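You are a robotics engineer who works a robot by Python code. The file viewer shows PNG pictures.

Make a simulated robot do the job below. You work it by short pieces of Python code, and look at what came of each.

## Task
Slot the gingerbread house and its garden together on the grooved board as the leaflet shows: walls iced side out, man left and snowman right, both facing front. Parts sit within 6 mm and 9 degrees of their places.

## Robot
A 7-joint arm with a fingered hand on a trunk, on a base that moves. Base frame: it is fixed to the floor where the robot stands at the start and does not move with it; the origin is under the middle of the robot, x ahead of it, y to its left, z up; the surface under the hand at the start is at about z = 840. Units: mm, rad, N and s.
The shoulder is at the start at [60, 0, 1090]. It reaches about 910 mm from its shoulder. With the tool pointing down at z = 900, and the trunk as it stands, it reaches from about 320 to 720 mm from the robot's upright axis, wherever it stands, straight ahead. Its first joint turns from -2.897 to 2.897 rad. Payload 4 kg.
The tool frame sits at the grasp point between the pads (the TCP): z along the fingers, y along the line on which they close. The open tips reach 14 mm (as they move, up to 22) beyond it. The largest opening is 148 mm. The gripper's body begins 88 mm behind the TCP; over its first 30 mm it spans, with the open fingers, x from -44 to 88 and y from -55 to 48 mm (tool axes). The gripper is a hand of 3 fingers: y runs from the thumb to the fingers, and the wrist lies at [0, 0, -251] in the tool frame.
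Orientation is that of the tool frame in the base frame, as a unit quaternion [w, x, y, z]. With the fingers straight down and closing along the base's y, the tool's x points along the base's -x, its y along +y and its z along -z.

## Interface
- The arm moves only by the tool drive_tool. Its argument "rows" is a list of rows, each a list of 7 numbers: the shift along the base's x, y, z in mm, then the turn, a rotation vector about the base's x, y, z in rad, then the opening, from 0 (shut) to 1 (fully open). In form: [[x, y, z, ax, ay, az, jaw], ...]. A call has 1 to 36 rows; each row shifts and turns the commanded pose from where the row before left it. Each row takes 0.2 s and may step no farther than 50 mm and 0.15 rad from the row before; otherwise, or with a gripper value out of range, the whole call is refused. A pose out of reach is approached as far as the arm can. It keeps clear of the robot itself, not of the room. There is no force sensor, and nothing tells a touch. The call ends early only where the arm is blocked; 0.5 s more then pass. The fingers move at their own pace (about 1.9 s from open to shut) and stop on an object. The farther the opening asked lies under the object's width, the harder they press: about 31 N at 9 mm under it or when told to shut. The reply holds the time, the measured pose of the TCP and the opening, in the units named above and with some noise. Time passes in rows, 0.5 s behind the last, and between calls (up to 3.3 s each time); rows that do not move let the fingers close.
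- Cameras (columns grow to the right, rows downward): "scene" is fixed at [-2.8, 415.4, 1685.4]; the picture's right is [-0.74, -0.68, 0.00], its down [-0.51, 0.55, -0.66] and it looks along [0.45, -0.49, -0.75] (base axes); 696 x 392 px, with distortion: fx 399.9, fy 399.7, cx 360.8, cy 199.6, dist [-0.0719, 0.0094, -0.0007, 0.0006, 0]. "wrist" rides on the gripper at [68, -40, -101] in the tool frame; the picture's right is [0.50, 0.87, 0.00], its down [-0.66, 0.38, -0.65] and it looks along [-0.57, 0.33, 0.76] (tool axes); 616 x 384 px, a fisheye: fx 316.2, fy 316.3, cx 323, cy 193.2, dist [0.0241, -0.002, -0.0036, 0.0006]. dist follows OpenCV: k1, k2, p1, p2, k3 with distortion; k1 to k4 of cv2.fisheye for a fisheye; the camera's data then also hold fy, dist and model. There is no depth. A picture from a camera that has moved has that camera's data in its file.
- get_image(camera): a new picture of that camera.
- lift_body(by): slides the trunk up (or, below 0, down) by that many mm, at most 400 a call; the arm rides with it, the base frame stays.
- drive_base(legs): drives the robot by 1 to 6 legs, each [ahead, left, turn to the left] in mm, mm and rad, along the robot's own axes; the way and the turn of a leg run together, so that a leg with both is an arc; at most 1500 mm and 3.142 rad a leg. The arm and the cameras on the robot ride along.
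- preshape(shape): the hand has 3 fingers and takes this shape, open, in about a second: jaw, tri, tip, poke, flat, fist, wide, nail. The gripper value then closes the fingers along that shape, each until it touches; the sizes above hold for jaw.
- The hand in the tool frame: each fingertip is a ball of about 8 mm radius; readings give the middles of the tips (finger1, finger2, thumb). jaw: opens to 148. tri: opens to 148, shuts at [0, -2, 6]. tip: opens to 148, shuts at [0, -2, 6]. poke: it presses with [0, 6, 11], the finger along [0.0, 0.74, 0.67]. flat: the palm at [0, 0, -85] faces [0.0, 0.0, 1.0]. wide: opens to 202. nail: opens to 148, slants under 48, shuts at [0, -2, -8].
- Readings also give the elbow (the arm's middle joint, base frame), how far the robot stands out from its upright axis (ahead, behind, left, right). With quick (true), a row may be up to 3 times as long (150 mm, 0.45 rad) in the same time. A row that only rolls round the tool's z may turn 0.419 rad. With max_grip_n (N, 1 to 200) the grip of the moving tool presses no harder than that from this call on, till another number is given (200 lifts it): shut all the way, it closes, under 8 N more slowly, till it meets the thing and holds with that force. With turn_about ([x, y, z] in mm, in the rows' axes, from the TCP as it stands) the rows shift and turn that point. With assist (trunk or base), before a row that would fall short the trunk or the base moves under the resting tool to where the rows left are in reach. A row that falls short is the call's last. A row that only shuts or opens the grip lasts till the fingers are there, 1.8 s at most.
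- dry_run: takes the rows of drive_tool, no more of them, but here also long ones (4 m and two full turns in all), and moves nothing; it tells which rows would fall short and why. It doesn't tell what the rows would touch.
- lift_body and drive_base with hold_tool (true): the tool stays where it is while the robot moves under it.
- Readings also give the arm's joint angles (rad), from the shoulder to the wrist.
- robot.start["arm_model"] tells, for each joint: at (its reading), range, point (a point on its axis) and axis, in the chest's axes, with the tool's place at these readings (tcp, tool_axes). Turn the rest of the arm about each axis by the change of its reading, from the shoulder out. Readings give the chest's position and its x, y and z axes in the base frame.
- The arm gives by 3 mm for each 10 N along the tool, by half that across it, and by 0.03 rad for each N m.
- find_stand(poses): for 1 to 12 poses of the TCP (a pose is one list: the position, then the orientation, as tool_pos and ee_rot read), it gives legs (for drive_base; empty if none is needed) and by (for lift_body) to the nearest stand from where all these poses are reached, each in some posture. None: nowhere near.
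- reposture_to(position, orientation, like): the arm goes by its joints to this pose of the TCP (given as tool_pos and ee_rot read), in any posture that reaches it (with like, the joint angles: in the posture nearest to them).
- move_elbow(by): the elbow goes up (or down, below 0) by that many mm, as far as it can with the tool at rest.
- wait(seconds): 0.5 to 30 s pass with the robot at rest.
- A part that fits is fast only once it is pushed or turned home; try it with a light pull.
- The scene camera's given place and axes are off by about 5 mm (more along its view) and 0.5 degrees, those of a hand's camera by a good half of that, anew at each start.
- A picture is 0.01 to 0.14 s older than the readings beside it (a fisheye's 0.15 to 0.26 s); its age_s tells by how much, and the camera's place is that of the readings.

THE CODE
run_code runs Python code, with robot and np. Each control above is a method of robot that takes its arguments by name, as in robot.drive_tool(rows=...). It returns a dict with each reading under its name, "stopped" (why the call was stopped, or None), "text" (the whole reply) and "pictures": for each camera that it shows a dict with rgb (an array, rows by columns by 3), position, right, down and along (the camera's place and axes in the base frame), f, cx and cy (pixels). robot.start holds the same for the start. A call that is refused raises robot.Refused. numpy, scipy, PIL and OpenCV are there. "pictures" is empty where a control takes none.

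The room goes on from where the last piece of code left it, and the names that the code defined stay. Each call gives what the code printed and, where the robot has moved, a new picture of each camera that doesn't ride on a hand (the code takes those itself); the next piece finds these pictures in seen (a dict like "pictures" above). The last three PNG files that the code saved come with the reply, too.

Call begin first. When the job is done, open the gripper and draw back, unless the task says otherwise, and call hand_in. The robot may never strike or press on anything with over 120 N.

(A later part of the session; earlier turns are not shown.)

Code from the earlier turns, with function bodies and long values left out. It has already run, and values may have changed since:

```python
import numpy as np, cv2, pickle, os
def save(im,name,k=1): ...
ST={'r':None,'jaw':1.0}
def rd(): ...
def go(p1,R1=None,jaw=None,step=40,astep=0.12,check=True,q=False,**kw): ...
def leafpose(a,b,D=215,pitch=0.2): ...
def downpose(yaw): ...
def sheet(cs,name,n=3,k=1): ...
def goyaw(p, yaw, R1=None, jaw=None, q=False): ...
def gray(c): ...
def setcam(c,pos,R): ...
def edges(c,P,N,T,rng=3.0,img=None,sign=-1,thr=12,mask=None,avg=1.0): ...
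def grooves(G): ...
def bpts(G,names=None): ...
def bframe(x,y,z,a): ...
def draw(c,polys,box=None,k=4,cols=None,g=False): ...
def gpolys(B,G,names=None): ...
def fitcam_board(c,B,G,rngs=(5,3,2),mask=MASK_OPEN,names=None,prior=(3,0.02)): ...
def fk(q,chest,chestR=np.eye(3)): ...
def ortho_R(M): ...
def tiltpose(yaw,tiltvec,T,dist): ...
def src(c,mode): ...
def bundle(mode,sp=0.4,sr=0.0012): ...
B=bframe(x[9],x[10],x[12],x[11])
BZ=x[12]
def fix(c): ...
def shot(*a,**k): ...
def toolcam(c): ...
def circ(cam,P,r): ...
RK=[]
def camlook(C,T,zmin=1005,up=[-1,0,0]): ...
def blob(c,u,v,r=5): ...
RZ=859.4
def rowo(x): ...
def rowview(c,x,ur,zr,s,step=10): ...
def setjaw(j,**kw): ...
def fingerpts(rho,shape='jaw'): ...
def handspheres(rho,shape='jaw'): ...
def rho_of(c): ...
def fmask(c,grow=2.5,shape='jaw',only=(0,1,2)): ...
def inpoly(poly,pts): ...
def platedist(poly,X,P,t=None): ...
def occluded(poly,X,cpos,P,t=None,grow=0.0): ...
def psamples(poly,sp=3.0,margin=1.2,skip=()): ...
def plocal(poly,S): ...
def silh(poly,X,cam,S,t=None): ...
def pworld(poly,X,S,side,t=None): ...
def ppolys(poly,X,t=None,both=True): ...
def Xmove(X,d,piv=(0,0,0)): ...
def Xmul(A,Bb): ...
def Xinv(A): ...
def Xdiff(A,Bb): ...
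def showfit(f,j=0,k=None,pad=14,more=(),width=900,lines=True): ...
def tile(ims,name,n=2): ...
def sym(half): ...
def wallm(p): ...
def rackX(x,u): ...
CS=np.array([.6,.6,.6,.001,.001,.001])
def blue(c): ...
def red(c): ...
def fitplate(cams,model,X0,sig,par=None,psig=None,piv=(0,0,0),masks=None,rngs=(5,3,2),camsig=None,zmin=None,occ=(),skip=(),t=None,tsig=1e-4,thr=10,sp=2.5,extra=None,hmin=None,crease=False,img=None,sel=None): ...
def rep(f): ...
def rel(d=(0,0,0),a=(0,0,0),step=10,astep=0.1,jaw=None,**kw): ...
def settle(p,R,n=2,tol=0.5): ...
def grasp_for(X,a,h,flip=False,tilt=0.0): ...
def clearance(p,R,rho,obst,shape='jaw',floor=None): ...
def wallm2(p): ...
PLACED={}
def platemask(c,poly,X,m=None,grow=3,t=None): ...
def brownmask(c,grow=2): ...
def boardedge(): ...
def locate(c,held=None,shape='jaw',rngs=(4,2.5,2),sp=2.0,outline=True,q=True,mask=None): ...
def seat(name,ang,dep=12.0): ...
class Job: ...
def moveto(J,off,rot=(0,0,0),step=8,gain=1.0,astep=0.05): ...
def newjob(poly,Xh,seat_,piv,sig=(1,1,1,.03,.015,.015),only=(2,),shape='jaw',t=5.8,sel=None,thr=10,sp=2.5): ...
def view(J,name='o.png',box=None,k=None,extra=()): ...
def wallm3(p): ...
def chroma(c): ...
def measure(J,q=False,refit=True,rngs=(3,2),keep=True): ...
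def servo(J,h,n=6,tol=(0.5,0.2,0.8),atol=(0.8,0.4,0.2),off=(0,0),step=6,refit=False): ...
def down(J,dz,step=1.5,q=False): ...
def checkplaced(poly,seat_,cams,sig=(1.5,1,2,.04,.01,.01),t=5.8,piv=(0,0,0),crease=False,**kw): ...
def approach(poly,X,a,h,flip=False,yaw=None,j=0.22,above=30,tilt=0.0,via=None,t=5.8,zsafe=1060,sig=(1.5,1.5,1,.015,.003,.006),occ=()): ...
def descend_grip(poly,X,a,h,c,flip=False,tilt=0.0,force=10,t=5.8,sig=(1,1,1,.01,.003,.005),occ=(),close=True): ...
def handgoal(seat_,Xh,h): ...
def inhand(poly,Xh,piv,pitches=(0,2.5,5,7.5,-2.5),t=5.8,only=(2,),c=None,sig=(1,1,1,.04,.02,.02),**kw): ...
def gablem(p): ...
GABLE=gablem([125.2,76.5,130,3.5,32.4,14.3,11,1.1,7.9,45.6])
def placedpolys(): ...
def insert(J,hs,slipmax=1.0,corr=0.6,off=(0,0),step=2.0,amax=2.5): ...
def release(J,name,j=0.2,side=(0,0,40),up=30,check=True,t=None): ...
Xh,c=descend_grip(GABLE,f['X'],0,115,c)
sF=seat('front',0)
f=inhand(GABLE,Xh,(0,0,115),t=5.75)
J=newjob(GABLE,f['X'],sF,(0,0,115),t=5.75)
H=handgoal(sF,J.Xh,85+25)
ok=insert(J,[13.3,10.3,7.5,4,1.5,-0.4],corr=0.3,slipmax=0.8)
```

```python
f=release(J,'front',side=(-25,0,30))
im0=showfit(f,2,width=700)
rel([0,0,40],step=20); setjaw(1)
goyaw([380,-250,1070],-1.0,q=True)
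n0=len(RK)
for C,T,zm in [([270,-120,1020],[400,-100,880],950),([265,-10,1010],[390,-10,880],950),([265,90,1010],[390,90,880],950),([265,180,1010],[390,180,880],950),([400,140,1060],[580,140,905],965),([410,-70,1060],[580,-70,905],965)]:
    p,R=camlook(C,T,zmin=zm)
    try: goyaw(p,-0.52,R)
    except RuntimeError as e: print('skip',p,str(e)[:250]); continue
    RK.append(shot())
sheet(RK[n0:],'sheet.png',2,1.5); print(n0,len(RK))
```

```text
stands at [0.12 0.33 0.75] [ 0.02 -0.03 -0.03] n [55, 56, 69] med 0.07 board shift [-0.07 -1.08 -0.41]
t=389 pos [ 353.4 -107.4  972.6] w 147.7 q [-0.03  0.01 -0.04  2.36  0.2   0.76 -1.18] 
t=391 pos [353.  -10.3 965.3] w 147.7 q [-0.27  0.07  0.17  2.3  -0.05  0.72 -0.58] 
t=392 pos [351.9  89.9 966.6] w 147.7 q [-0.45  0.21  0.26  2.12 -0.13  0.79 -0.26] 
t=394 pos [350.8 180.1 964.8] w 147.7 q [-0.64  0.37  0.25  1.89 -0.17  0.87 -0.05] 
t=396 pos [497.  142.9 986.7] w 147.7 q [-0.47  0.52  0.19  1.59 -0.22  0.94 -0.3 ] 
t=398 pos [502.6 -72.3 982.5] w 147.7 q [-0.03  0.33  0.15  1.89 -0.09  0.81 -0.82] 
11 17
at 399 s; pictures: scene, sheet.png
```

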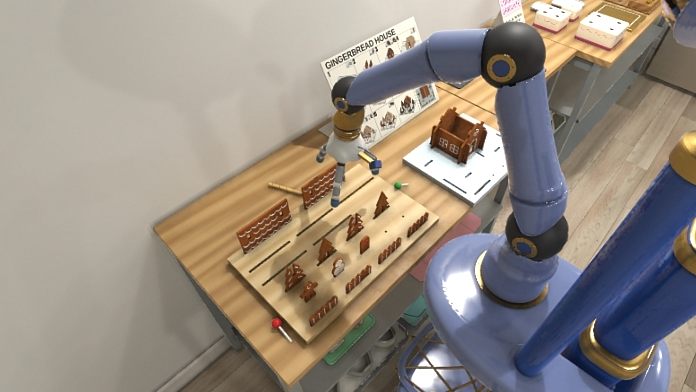

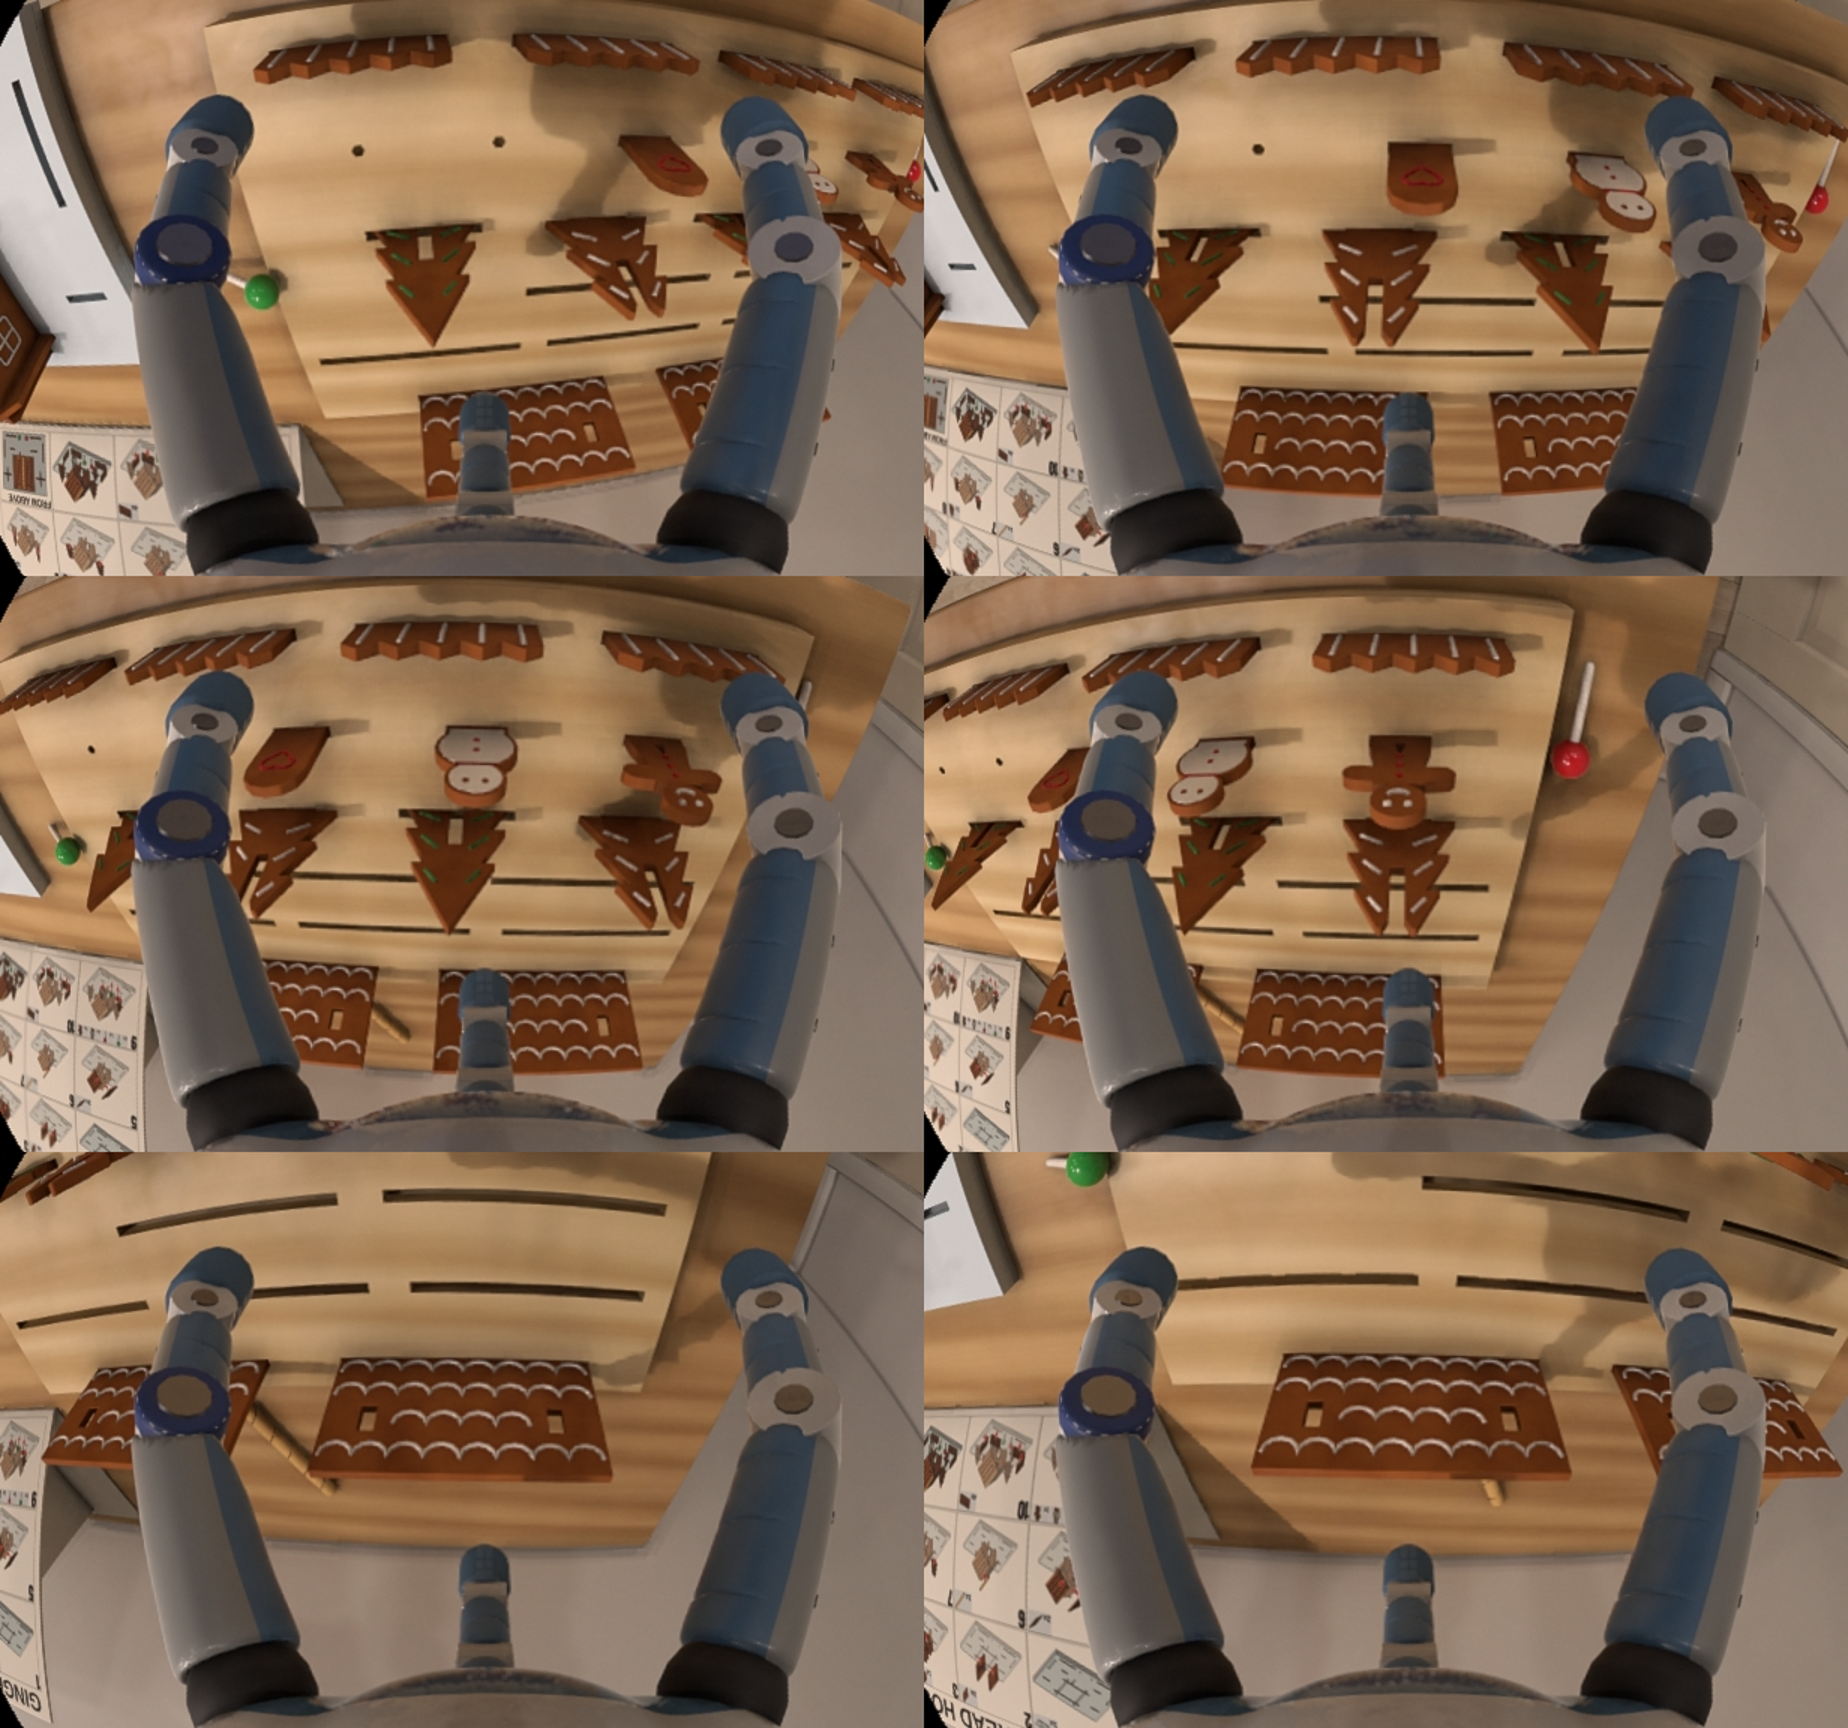

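```python
tile([rowview(RK[12],369.4,(-25,35),(-5,75),10,5),rowview(RK[13],369.4,(-115,-55),(-5,75),10,5),rowview(RK[14],369.4,(-205,-140),(-5,75),10,5)],'o.png',3)
tile([rowview(RK[12],421.4,(-15,70),(-5,100),10,5),rowview(RK[13],421.4,(-115,-30),(-5,100),10,5)],'w.png',2)
save(rowview(RK[13],317.4,(-135,-25),(-5,50),12,5),'s.png')
```

```text
at 399 s; pictures: o.png, w.png, s.png
```

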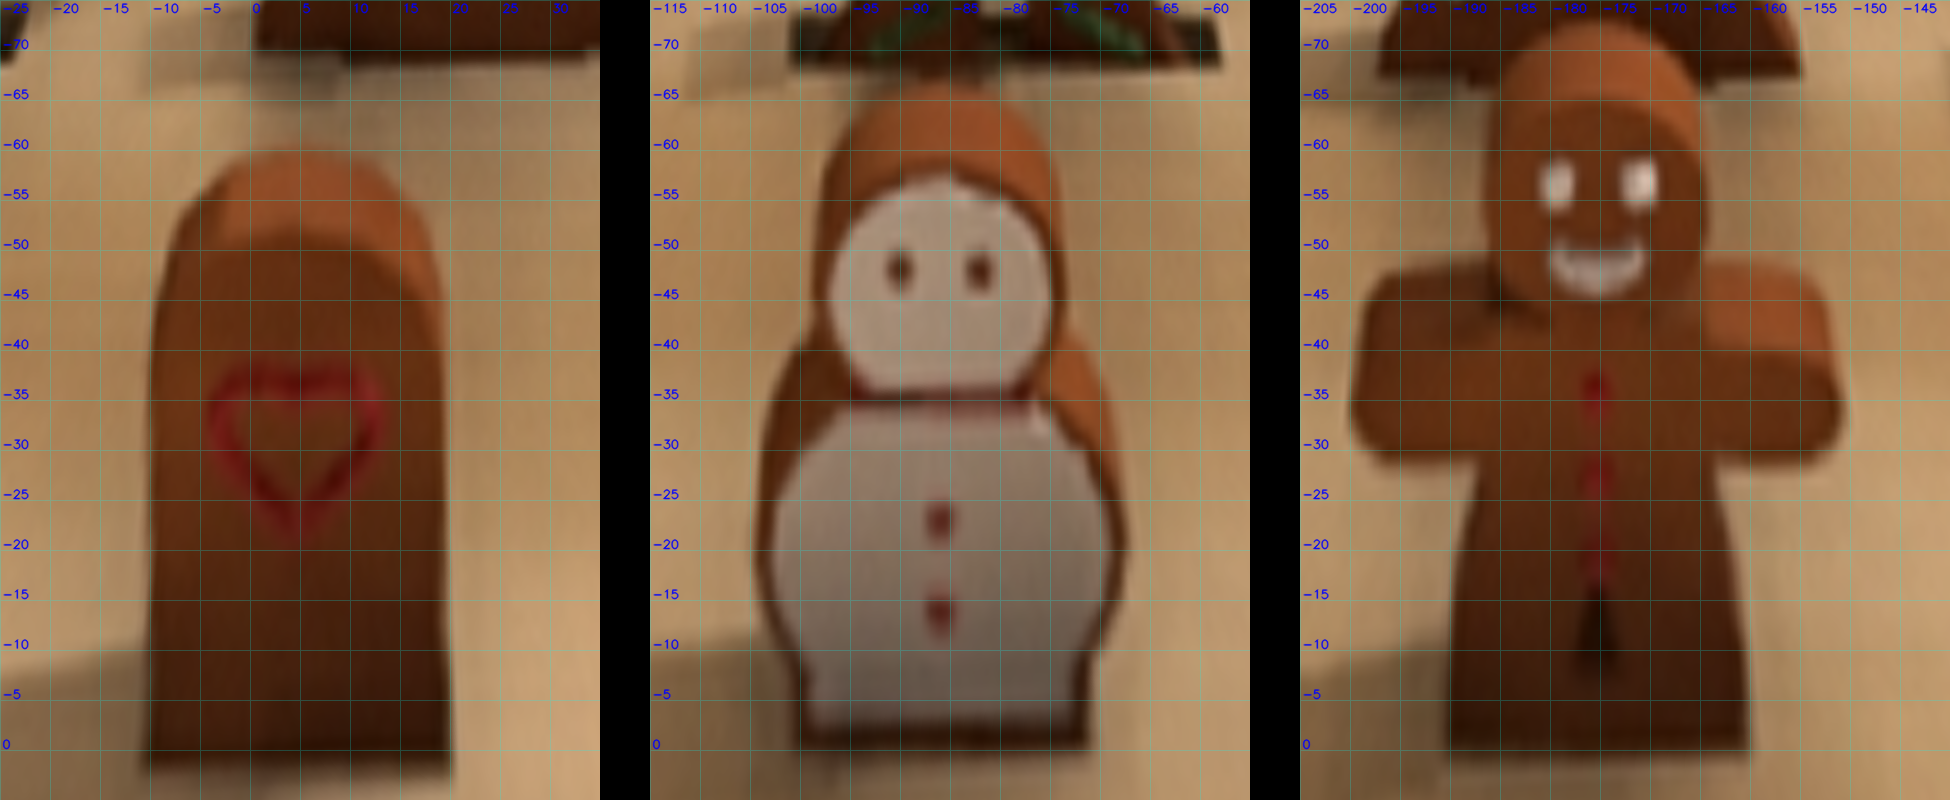

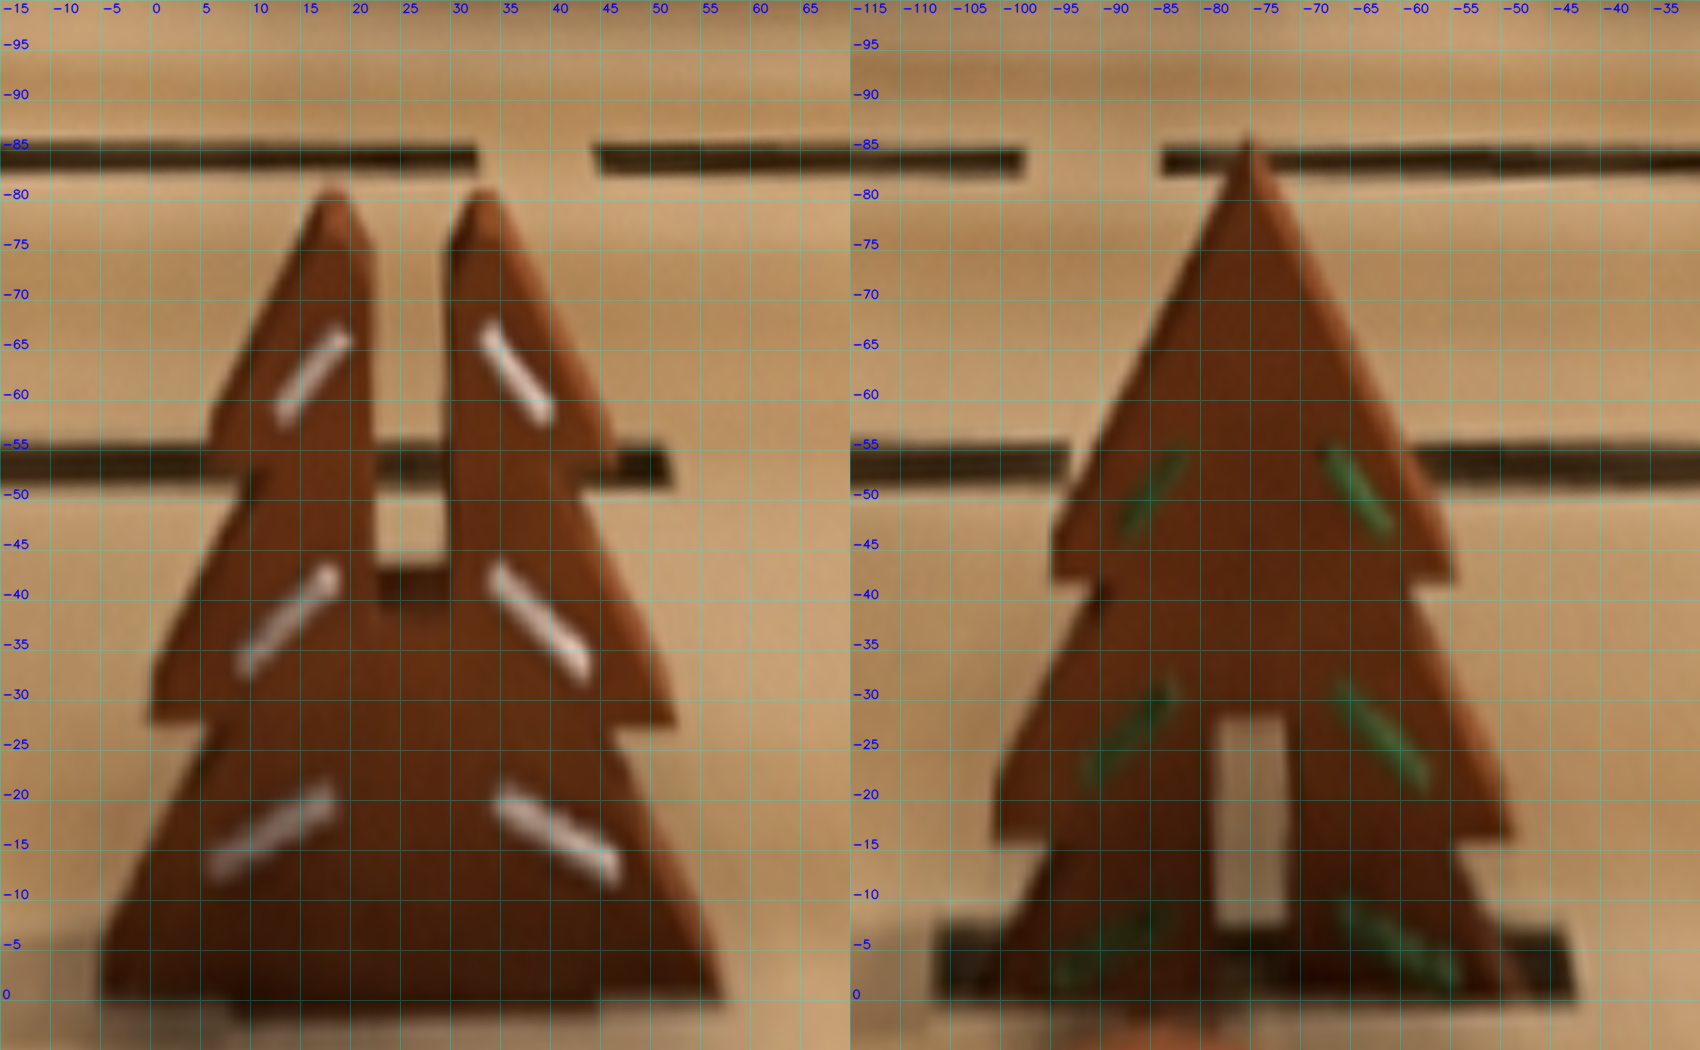

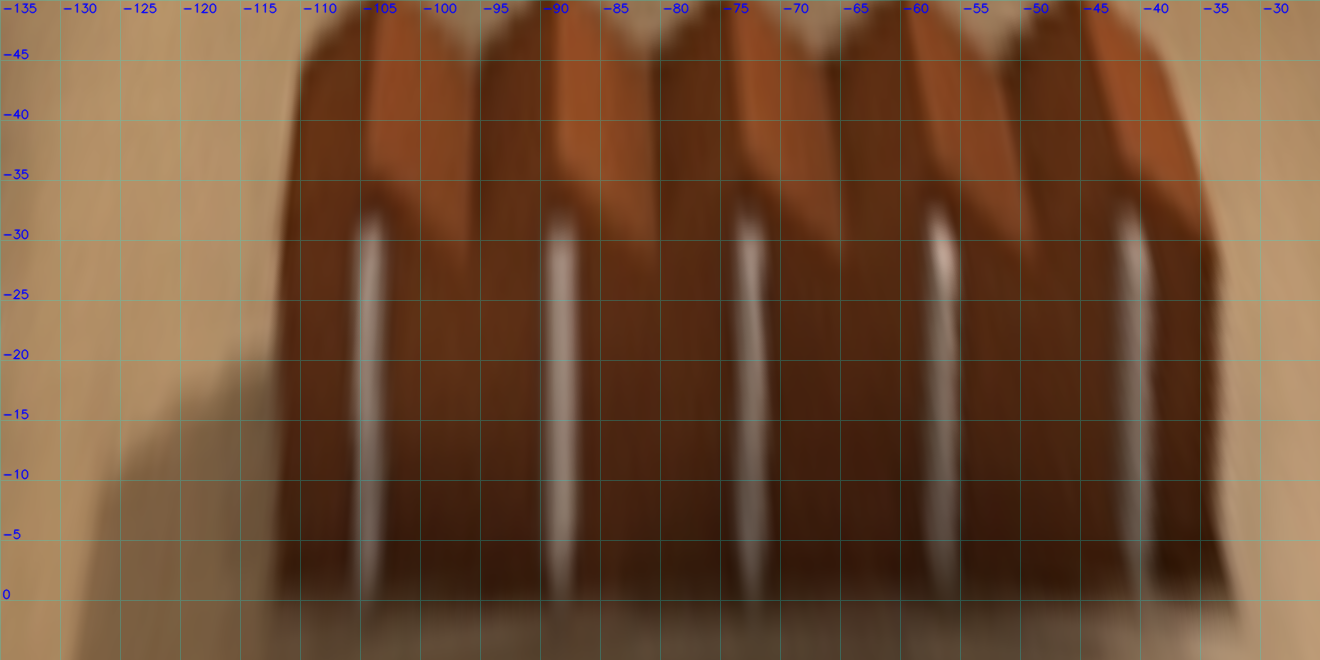

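```python
def arc(cx,cy,r,a0,a1,n): 
    t=np.radians(np.linspace(a0,a1,n)); return list(zip(cx+r*np.cos(t),cy+r*np.sin(t)))
def symc(half): 
    half=[(0 if abs(a)<1e-6 else a,h) for a,h in half]; return sym(half)
def doorm(p): W,H=p; return symc([(W/2,0)]+arc(0,H-W/2,W/2,0,90,6))
def snowm(p):
    W,hb,rb,hh,rh=p; a0=-np.degrees(np.arccos(W/2/rb)); return symc([(W/2,0)]+arc(0,hb,rb,a0,52,8)+arc(0,hh,rh,-38,90,8))
def manm(p):
    W,w2,ha,ta,la,hh,rh=p; return symc([(W/2,0),(W/2,16),(w2,ha)]+arc(la-ta/2,ha+ta/2,ta/2,-90,90,5)+[(6,ha+ta)]+arc(0,hh,rh,-55,90,9))
def treeAm(p):
    tw,h0,w0,w1,h1,w2,w3,h2,w4,w5,H,sw,sb=p
    return symc([(tw/2,0),(tw/2,h0),(w0,h0),(w1,h1),(w2,h1),(w3,h2),(w4,h2),(w5,H),(sw/2+2.8,H),(sw/2,H-5.7),(sw/2,sb)])
def treeBm(p):
    w0,w1,h1,w2,w3,h2,w4,H,sw,sb=p
    return symc([(sw/2,sb),(sw/2,5.7),(sw/2+2.8,0),(w0,0),(w1,h1),(w2,h1),(w3,h2),(w4,h2),(0,H)])
def fencem(p):
    W,hs,H=p; w=W/5; return symc([(W/2,0),(W/2,hs),(2*w,H),(1.5*w,hs),(w,H),(.5*w,hs),(0,H)])
def roofm(p):
    W,H=p; return np.array([(-W/2,0),(W/2,0),(W/2,H),(-W/2,H)])
FIT={}
todo=dict(door=(doorm,372.3,4.7,[29.3,64],[1,2],[0,1,11,12,13]),snow=(snowm,372.3,-86,[28.5,32,18.5,58,12.5],[1,2,1,2,1],[1,2,12,13,14]),man=(manm,372.3,-175.3,[29,12,41,11,24.5,65.5,11.2],[1,1,2,1,1,2,1],[2,13,14]),
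 tA1=(treeAm,424.3,25.8,[35,12.3,31,20.5,39.3,26.3,15.5,64.5,20.5,8.7,88.5,7.9,50.5],[.01,.01]+[1.5]*9+[.3,1.5],[0,1,5,6,8,11,12]),tA2=(treeAm,424.3,-176,[35,12.3,31,20.5,39.3,26.3,15.5,64.5,20.5,8.7,88.5,7.9,50.5],[.01,.01]+[1.5]*9+[.3,1.5],[2,3,4,9,13,14]),
 tB1=(treeBm,424.3,127,[31,20.5,27.5,26,15.5,53.4,20.3,94.5,7.9,40.3],[.3]+[1.5]*7+[.3,1.5],[0,1,5,8,11]),tB2=(treeBm,424.3,-75,[31,20.5,27.5,26,15.5,53.4,20.3,94.5,7.9,40.3],[.3]+[1.5]*7+[.3,1.5],[1,2,3,6,9,12,13,14]),
 f1=(fencem,320.3,150,[79,41,48],[1,2,2],[0,1,11,12]),f2=(fencem,320.3,38.5,[79,41,48],[1,2,2],[0,1,11,12,13]),f3=(fencem,320.3,-73,[79,41,48],[1,2,2],[1,2,12,13,14]),f4=(fencem,320.3,-184,[79,41,48],[1,2,2],[2,13,14]),
 r1=(roofm,580.3,70.7,[149,96.5],[2,2],[0,5,7,16,12]),r2=(roofm,580.3,-127,[149,96.5],[2,2],[4,10,15,13,14]))
ims=[]
for k,(m,x0,u,par,ps,ids) in todo.items():
    try: f=fitplate([RK[i] for i in ids],m,rackX(x0,u),[3,1.5,1e-3,.015,1e-4,.01],par,ps,camsig=CS,zmin=RZ+2.5,t=5.8,tsig=.05,crease=True,rngs=(5,3,2,2),sp=1.8)
    except Exception as e: print(k,e); continue
    FIT[k]=f; print(k,f['X'][0]); rep(f); ims.append(showfit(f,int(np.argmax(f['n'])),width=450,pad=6))
tile(ims,'o.png',4)
```

```text
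door [372.32  -4.51 847.4 ]
d [-0.19  0.13  0.  ] [ 0.11  0.   -0.15] sd [0.32 0.46 0.  ] [0.16 0.01 0.2 ] par [29.27 64.7 ] [0.12 0.65 0.04] t 5.70 n [65, 67, 65, 67, 55] med 0.12
snow [374.2   85.34 847.4 ]
d [ 0.64 -0.24 -0.  ] [-0.29  0.    0.03] sd [0.31 0.48 0.  ] [0.24 0.01 0.26] par [30.07 31.64 18.84 57.67 12.89] [0.2  0.74 0.09 0.67 0.1  0.05] t 5.80 n [27, 31, 16, 35, 32] med 0.11
man [377.18 175.45 847.4 ]
d [-0.22  0.5   0.  ] [ 0.08  0.   -0.14] sd [0.4  0.53 0.  ] [0.25 0.01 0.13] par [30.44 10.72 39.24 11.76 25.08 65.05 11.44] [0.21 0.19 0.68 0.21 0.12 0.67 0.13 0.05] t 5.81 n [63, 52, 60] med 0.13
tA1 [423.65 -26.37 847.4 ]
d [0.58 0.01 0.  ] [0.07 0.   0.06] sd [0.25 0.35 0.  ] [0.08 0.01 0.09] par [35.   12.3  31.3  17.26 39.97 26.28 13.33 65.93 20.36  8.82 89.07  8.   50.17] [0.01 0.01 0.25 0.16 0.52 0.12 0.15 0.48 0.12 0.1  0.44 0.06 0.49 0.05] t 5.73 n [89, 85, 84, 83, 82, 127, 121] med 0.08
tA2 [428.73 174.13 847.4 ]
d [1.81 0.08 0.  ] [-0.07 -0.    0.04] sd [0.27 0.38 0.  ] [0.1  0.01 0.11] par [35.   12.3  31.51 17.08 40.4  26.25 14.81 63.08 21.77  8.99 89.    7.64 50.62] [0.01 0.01 0.27 0.16 0.56 0.13 0.17 0.53 0.14 0.11 0.48 0.07 0.53 0.05] t 5.77 n [79, 79, 79, 82, 127, 121] med 0.10
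tB1 [ 420.84 -126.26  847.4 ]
d [-0.7 -0.3  0. ] [-0.01 -0.    0.  ] sd [0.34 0.39 0.  ] [0.08 0.01 0.13] par [30.94 17.51 28.05 26.11 13.01 54.41 19.94 94.35  7.51 40.39] [0.29 0.33 0.58 0.14 0.15 0.53 0.12 0.43 0.11 0.57 0.05] t 5.75 n [101, 106, 77, 89, 108] med 0.07
tB2 [426.36  74.   847.4 ]
d [ 0.97  0.21 -0.  ] [ 0.1  -0.    0.08] sd [0.24 0.34 0.  ] [0.08 0.01 0.11] par [30.83 17.47 27.57 26.23 13.36 53.64 20.27 94.19  8.14 39.93] [0.24 0.15 0.47 0.11 0.12 0.43 0.1  0.36 0.08 0.46 0.05] t 5.75 n [89, 87, 73, 68, 66, 112, 111, 89] med 0.08
f1 [ 316.17 -148.07  847.4 ]
d [-1.87 -0.43 -0.  ] [-0.26 -0.    0.02] sd [0.42 0.39 0.  ] [0.17 0.01 0.05] par [79.44 39.25 46.54] [0.29 0.8  0.78 0.03] t 5.66 n [116, 115, 100, 104] med 0.09
f2 [319.36 -37.98 847.4 ]
d [-0.51  0.01 -0.  ] [-0.02  0.   -0.  ] sd [0.3  0.34 0.  ] [0.18 0.01 0.05] par [79.47 38.95 46.52] [0.24 0.65 0.63 0.04] t 5.70 n [90, 103, 65, 101, 95] med 0.09
f3 [322.42  71.8  847.4 ]
d [ 1.17  0.32 -0.  ] [ 0.28  0.   -0.01] sd [0.29 0.35 0.  ] [0.19 0.01 0.05] par [79.37 38.86 46.68] [0.24 0.66 0.65 0.04] t 5.68 n [99, 100, 68, 101, 76] med 0.08
f4 [324.96 181.83 847.4 ]
d [ 2.11  0.11 -0.  ] [-0.17  0.   -0.17] sd [0.42 0.49 0.  ] [0.31 0.01 0.07] par [79.42 39.13 46.91] [0.37 0.92 0.9  0.04] t 5.73 n [101, 63, 100] med 0.10
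r1 [578.33 -70.67 847.4 ]
d [-0.  -0.2  0. ] [-0.11 -0.   -0.03] sd [0.31 0.62 0.  ] [0.14 0.01 0.06] par [149.64  96.51] [0.41 0.54 0.04] t 5.76 n [91, 220, 235, 235, 85] med 0.14
r2 [583.29 129.93 847.4 ]
d [-2.97 -0.26  0.  ] [-0.1  -0.   -0.11] sd [0.3  0.63 0.  ] [0.13 0.01 0.05] par [149.32  97.25] [0.38 0.5  0.04] t 5.76 n [245, 231, 225, 141, 124] med 0.15
at 399 s; pictures: o.png
```

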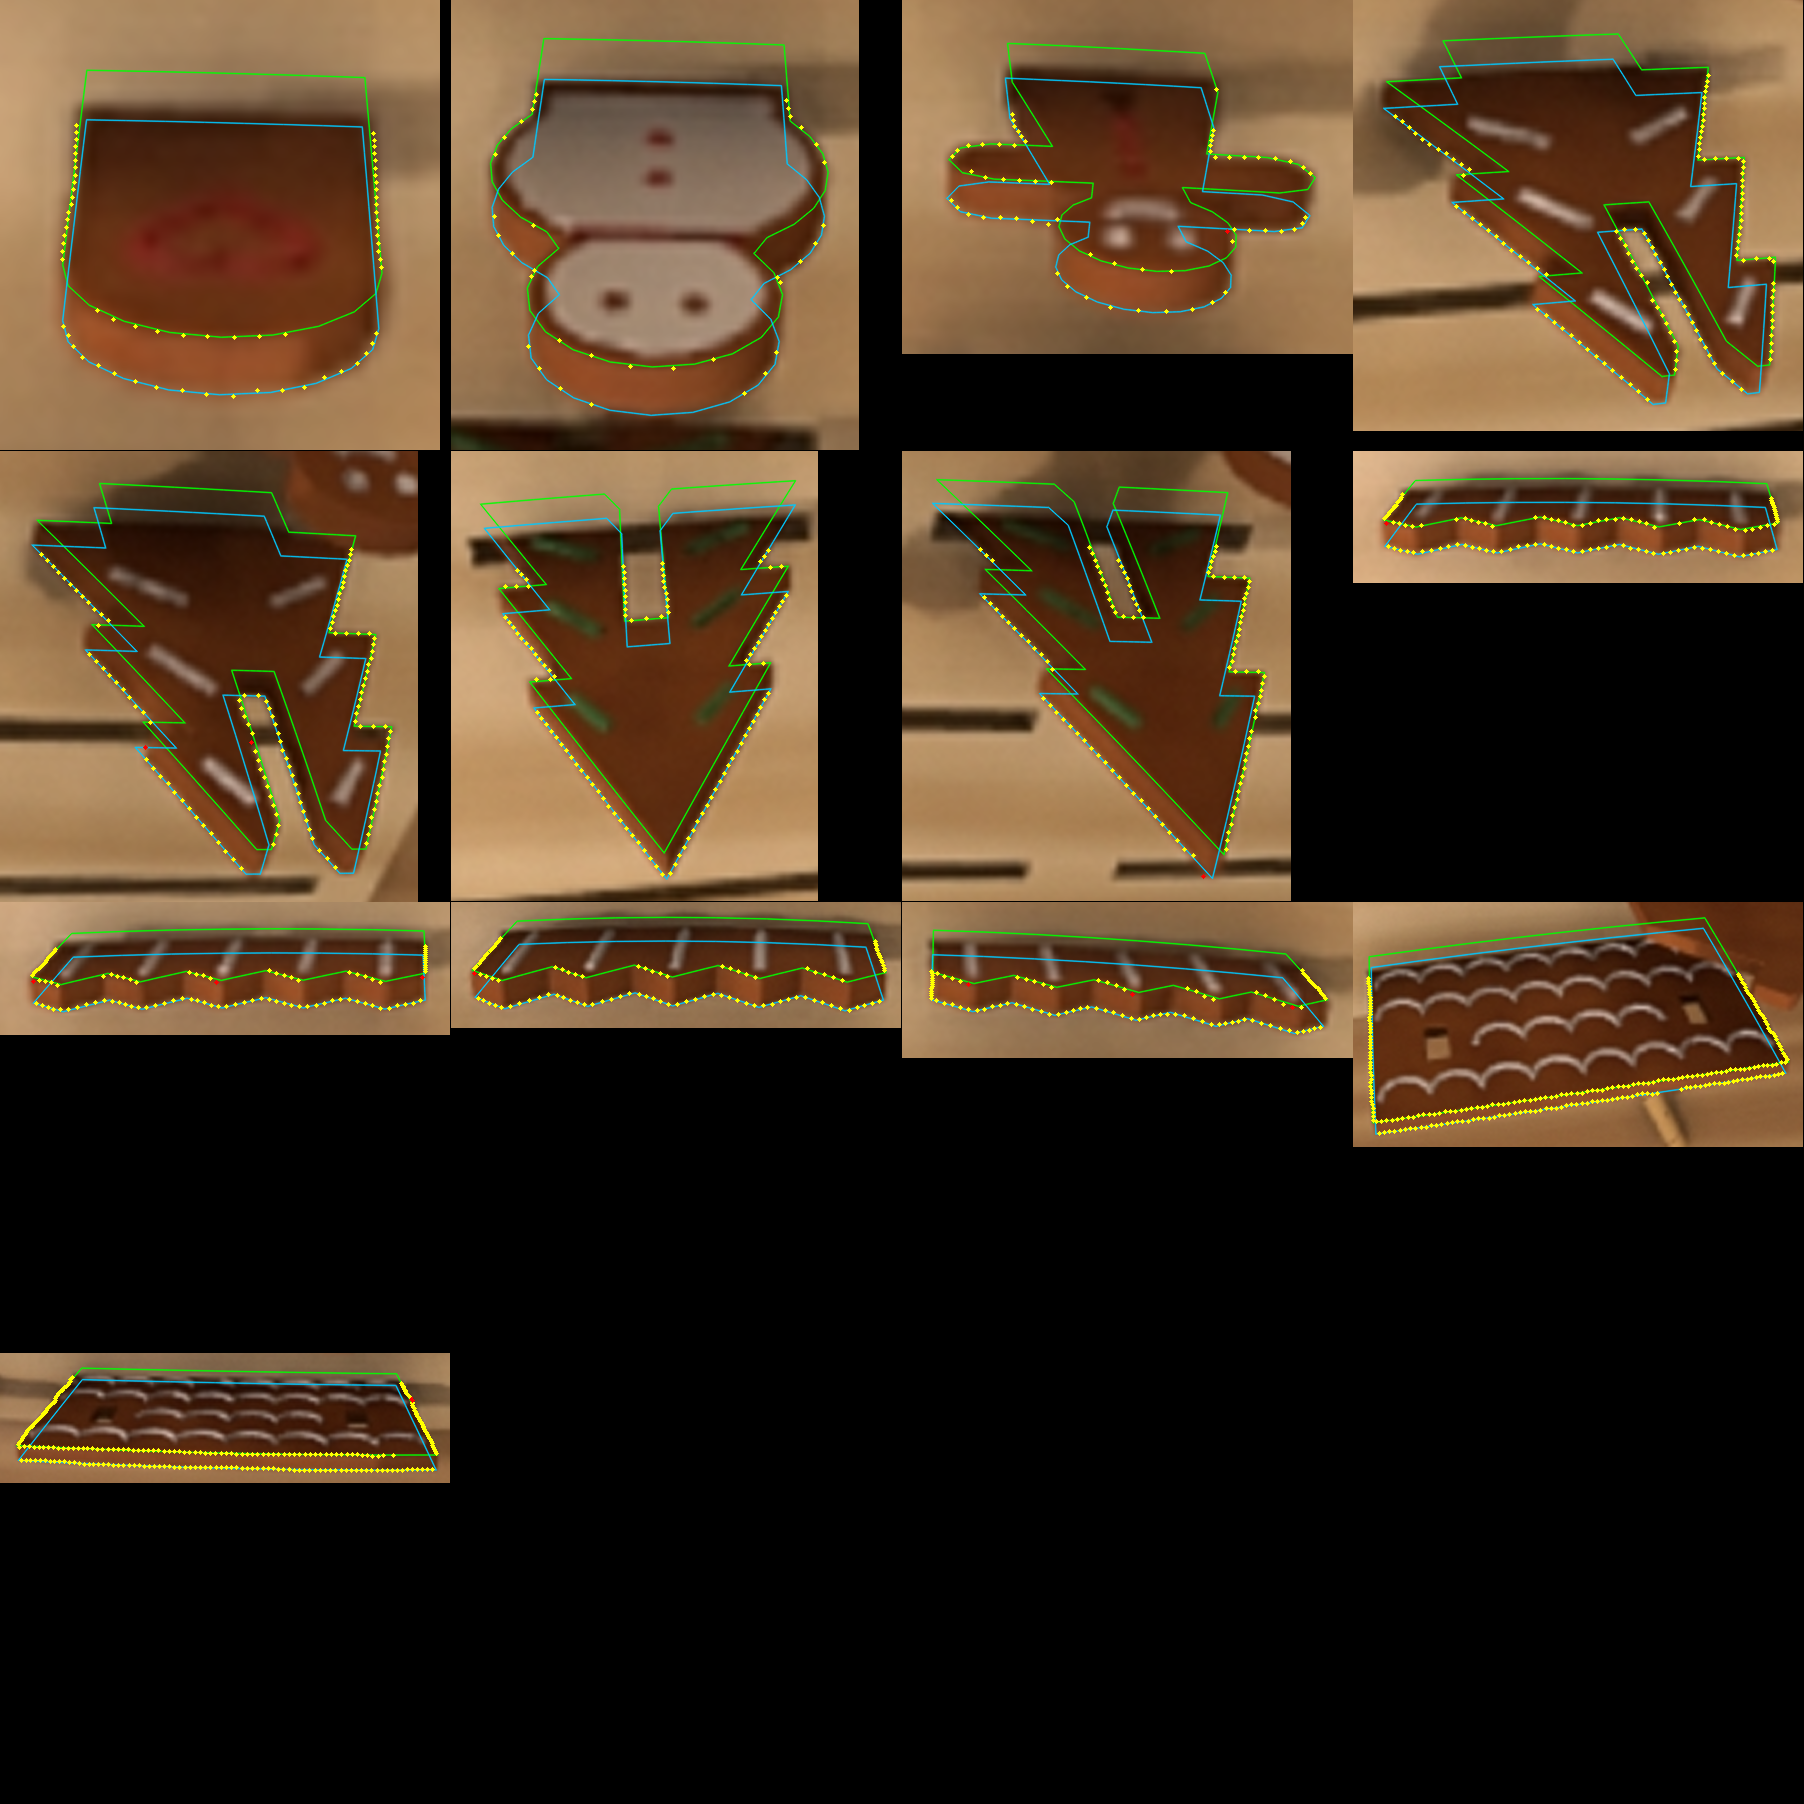

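```python
_hs=handspheres
def handspheres(rho,shape='jaw'):
    S=_hs(rho,shape); S[100]=[72,-42,-109,21]; return S
print(_hs(14)[99:103])
RACK={k:(f['poly'],f['X']) for k,f in FIT.items()}
def boardobs(): return {k:(p,Xmul(B,X)) for k,(p,X) in PLACED.items()}
DOOR=doorm([29.3,64.3]); sD=seat('door',np.pi/2)
for tl in [-28,-34,-40,-46]:
  for a,h in [(0,48),(-2,46)]:
    p,R=grasp_for(Xmul(B,sD),a,h,tilt=np.radians(tl)); p2,R2=grasp_for(FIT['door']['X'],a,h,tilt=np.radians(tl))
    print(tl,a,h,'seat',clearance(p,R,12,boardobs(),floor=BZ),'open',list(clearance(p,R,18,boardobs()).items())[0],'\n     rack',clearance(p2,R2,21,{k:v for k,v in RACK.items() if k!='door'},floor=RZ))
```

```text
[[   0.    0.  -98.   13.]
 [  70.  -41. -112.   20.]
 [  50.  -29. -120.   12.]
 [   0.    0. -130.   46.]]
-28 0 48 seat {'front': -2.1, 'wallR': 3.1, 'floor': 23.1, 'wallL': 33.0, 'back': 97.3} open ('front', -5.2) 
     rack {'tB2': 9.9, 'tA1': 15.4, 'floor': 19.5, 'f2': 20.7, 'snow': 21.4}
-28 -2 46 seat {'front': -0.1, 'wallR': 4.7, 'floor': 21.1, 'wallL': 32.1, 'back': 99.3} open ('front', -3.2) 
     rack {'tB2': 9.3, 'tA1': 14.8, 'floor': 17.5, 'snow': 19.8, 'f2': 20.5}
-34 0 48 seat {'wallR': 3.6, 'front': 4.1, 'floor': 22.2, 'wallL': 33.5, 'back': 103.4} open ('wallR', -0.1) 
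     rack {'tB2': 9.2, 'tA1': 15.8, 'floor': 17.9, 'snow': 18.2, 'f2': 20.7}
-34 -2 46 seat {'wallR': 5.2, 'front': 6.1, 'floor': 20.2, 'wallL': 33.0, 'back': 105.4} open ('wallR', 1.4) 
     rack {'tB2': 9.2, 'tA1': 15.3, 'floor': 15.9, 'snow': 16.9, 'f2': 20.7}
-40 0 48 seat {'wallR': 4.1, 'front': 5.3, 'floor': 21.3, 'wallL': 34.4, 'back': 104.5} open ('wallR', -0.1) 
     rack {'tB2': 9.2, 'snow': 15.1, 'floor': 16.3, 'tA1': 16.8, 'f2': 20.8}
-40 -2 46 seat {'wallR': 5.5, 'front': 7.3, 'floor': 19.3, 'wallL': 34.2, 'back': 106.5} open ('wallR', 1.4) 
     rack {'tB2': 9.2, 'snow': 14.0, 'floor': 14.3, 'tA1': 16.7, 'f2': 20.8}
-46 0 48 seat {'wallR': 4.3, 'front': 6.0, 'floor': 20.5, 'wallL': 35.7, 'back': 105.3} open ('wallR', -0.1) 
     rack {'tB2': 9.1, 'snow': 12.3, 'floor': 14.9, 'f4': 16.2, 'tA1': 18.3}
-46 -2 46 seat {'wallR': 5.6, 'front': 8.0, 'floor': 18.5, 'wallL': 35.8, 'back': 107.3} open ('wallR', 1.4) 
     rack {'tB2': 8.6, 'snow': 11.7, 'floor': 12.9, 'f4': 13.6, 'tA1': 18.7}
at 399 s; pictures: none, as the robot has not moved
```

```python
TL=np.radians(-38); X=FIT['door']['X']
c,f=approach(DOOR,X,-2.5,46,tilt=TL,j=0.2,above=35,zsafe=1020,sig=(1,1,.6,.01,.003,.006),t=5.7)
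save(draw(c,ppolys(DOOR,f['X']),k=2),'w.png'); print(ST['r']['joint angles'])
```

```text
d [ 1.54 -0.7   0.38] [-0.19  0.03  0.41] sd [0.71 0.23 0.34] [0.13 0.17 0.18] par [] [0.] t 5.70 n [38] med 0.10
[-0.689, 0.548, 0.059, 1.906, -0.51, 1.237, 1.08]
at 406 s; pictures: scene, w.png
```

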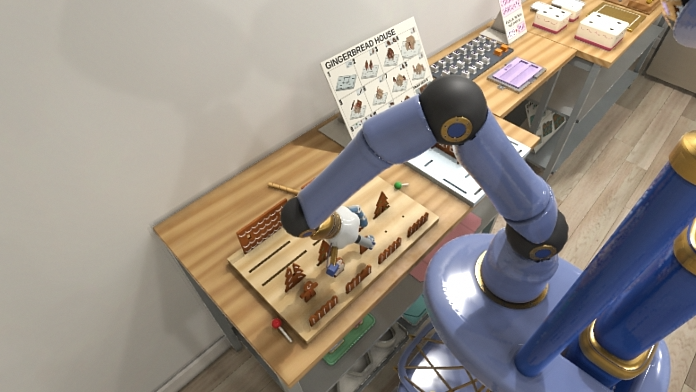

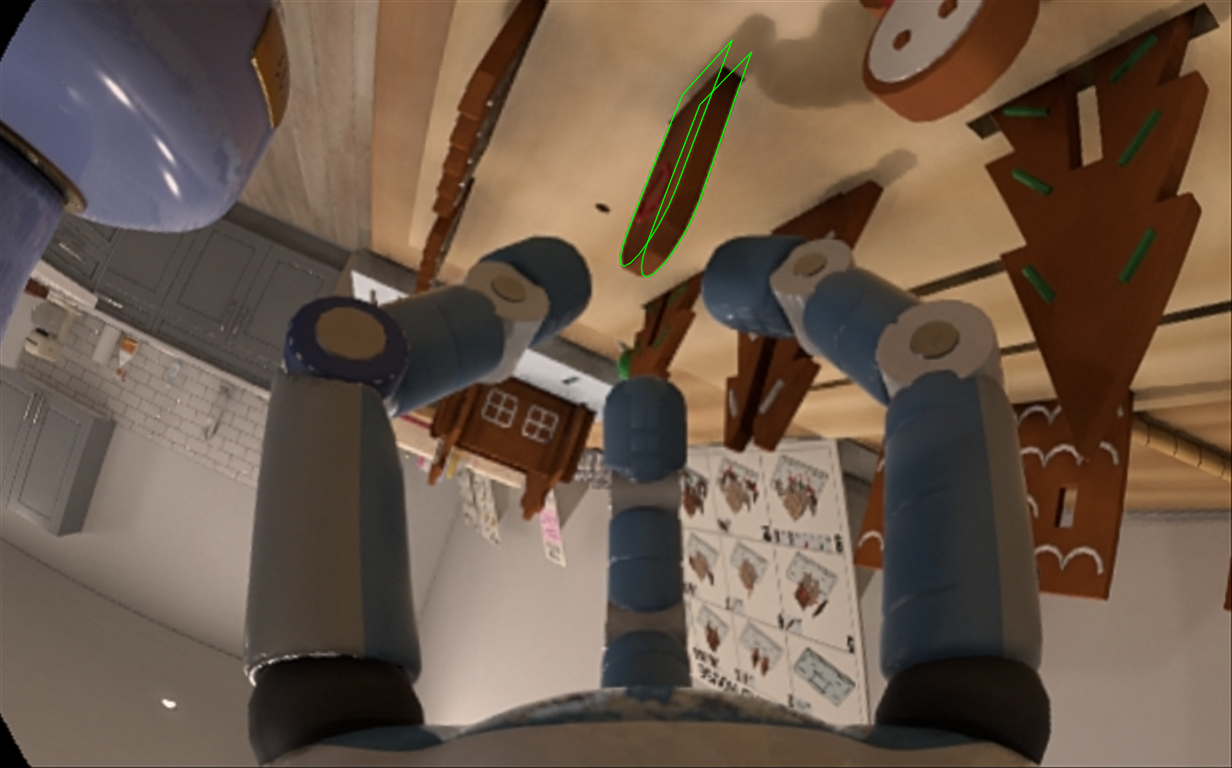

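```python
Xd=Xmove(X,[0.3,-0.5,0,0,0,0])
Xh,c=descend_grip(DOOR,Xd,-2.5,46,c,tilt=TL,t=5.7,sig=(.5,1,.5,.01,.003,.005))
im1=draw(toolcam(c),ppolys(DOOR,Xh),(200,20,460,260),3.3)
rel([0,0,18],step=3); c=shot()
im2=draw(toolcam(c),ppolys(DOOR,Xh),(200,20,460,260),3.3)
tile([im1,im2],'o.png'); print(c['grip'])
```

```text
grip point off [-0.97 -0.68  0.46] n [36] 0.07
grip point off [ 0.38 -0.66  0.26] n [34] 0.07
grip point off [-0.51  0.05  0.77] n [33] 0.05
grip 5.8 [[6.3, 5.4, 5.1], [-7.3, 4.9, 5.2], [0.0, -12.3, 5.2]]
5.9
at 416 s; pictures: scene, o.png
```

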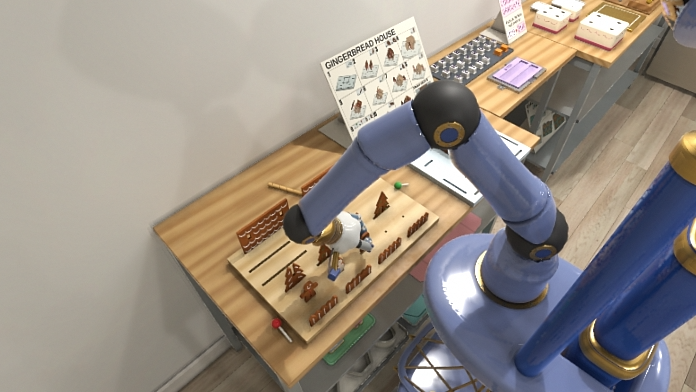

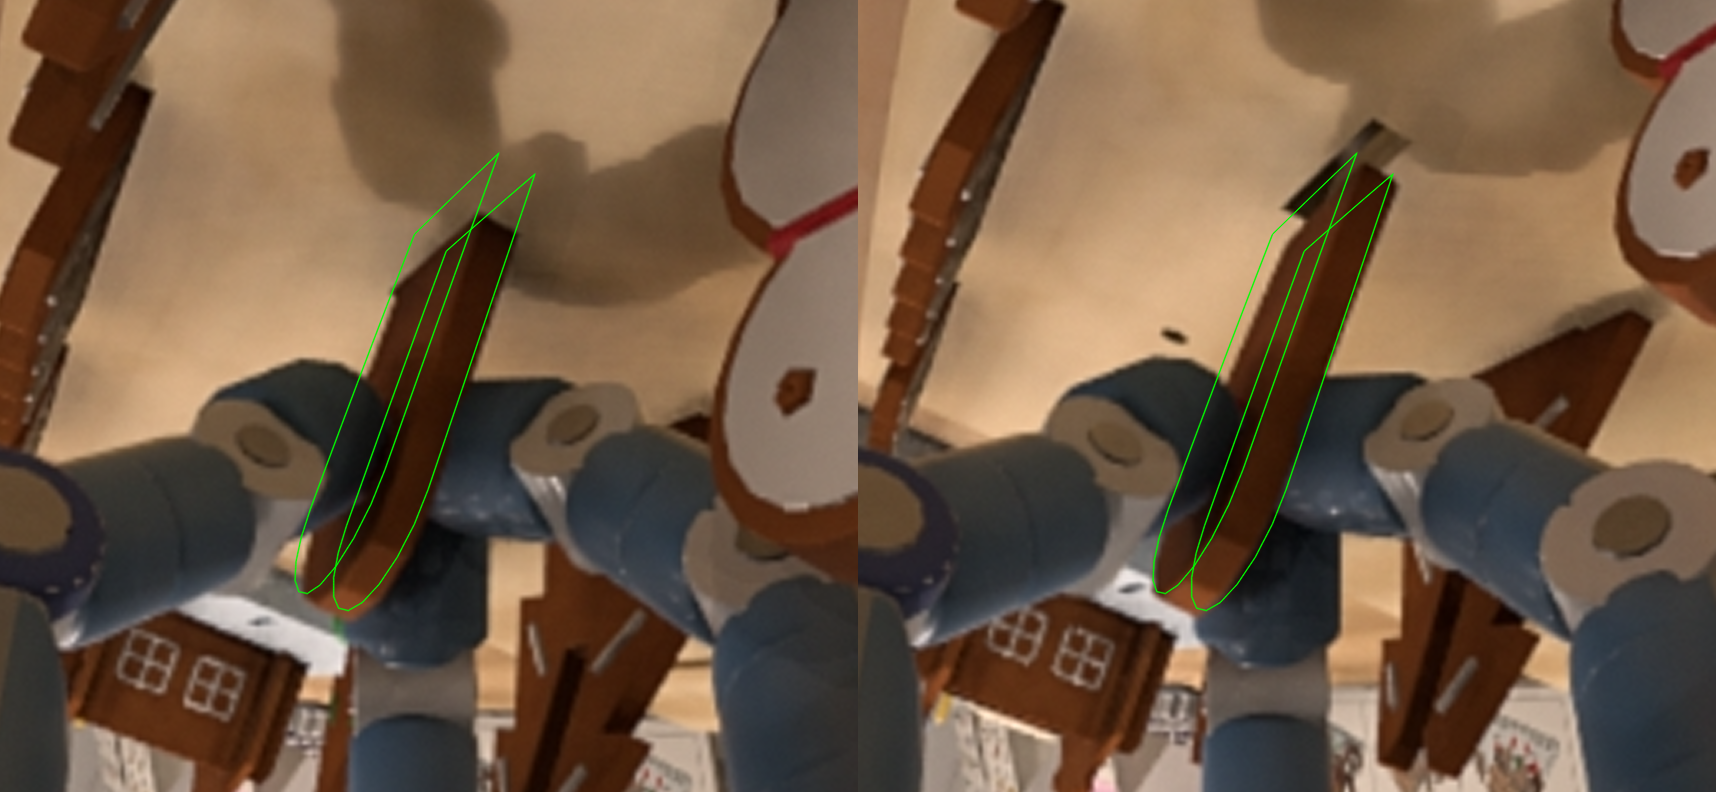

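```python
rel([0,0,110],step=20)
goyaw([340,-300,1040],-0.8,q=True)
goyaw([300,-605,1030],0,q=True)
go([300,-605,945],downpose(0),step=25)
c=shot()
def doorm2(p):
    W,b,ca,chh=p; H=64.3; return symc([(W/2-ca,b),(W/2,b+chh)]+arc(0,H-W/2,W/2,0,90,6))
f=inhand(DOOR,Xh,(-2.5,0,46),t=5.7,c=c,sp=1.5,sig=(.7,.7,.7,.04,.02,.03))
f2=fitplate([toolcam(c)],doorm2,f['X'],[.5,.5,.5,.03,.015,.03],[29.3,0,0.3,4],[.15,2,1,.01],piv=(-2.5,0,46),rngs=(3,2),masks=[fmask(c,only=(2,))],t=5.7,sp=1.2); rep(f2)
tile([showfit(f,width=800),showfit(f2,width=800),showfit(f2,width=800,lines=False)],'o.png',3)
```

```text
t=423 pos [ 301.7 -604.4  945.6] w 5.9 q [ 0.79  0.68 -0.44  1.5   0.32  1.03 -2.88] 
in hand (array([-0.19,  2.23,  1.14]), array([ 2.63, -0.17,  2.9 ])) good 60 of [68] 0.07 sd [0.47 0.16 0.13] [0.15 0.51 0.12]
d [-0.11 -0.03  0.02] [ 0.11 -0.42 -0.01] sd [0.45 0.12 0.13] [0.17 0.69 0.16] par [29.33 -0.29  0.74  4.  ] [0.15 0.56 0.56 0.01 0.  ] t 5.70 n [82] med 0.05
at 423 s; pictures: scene, o.png
```

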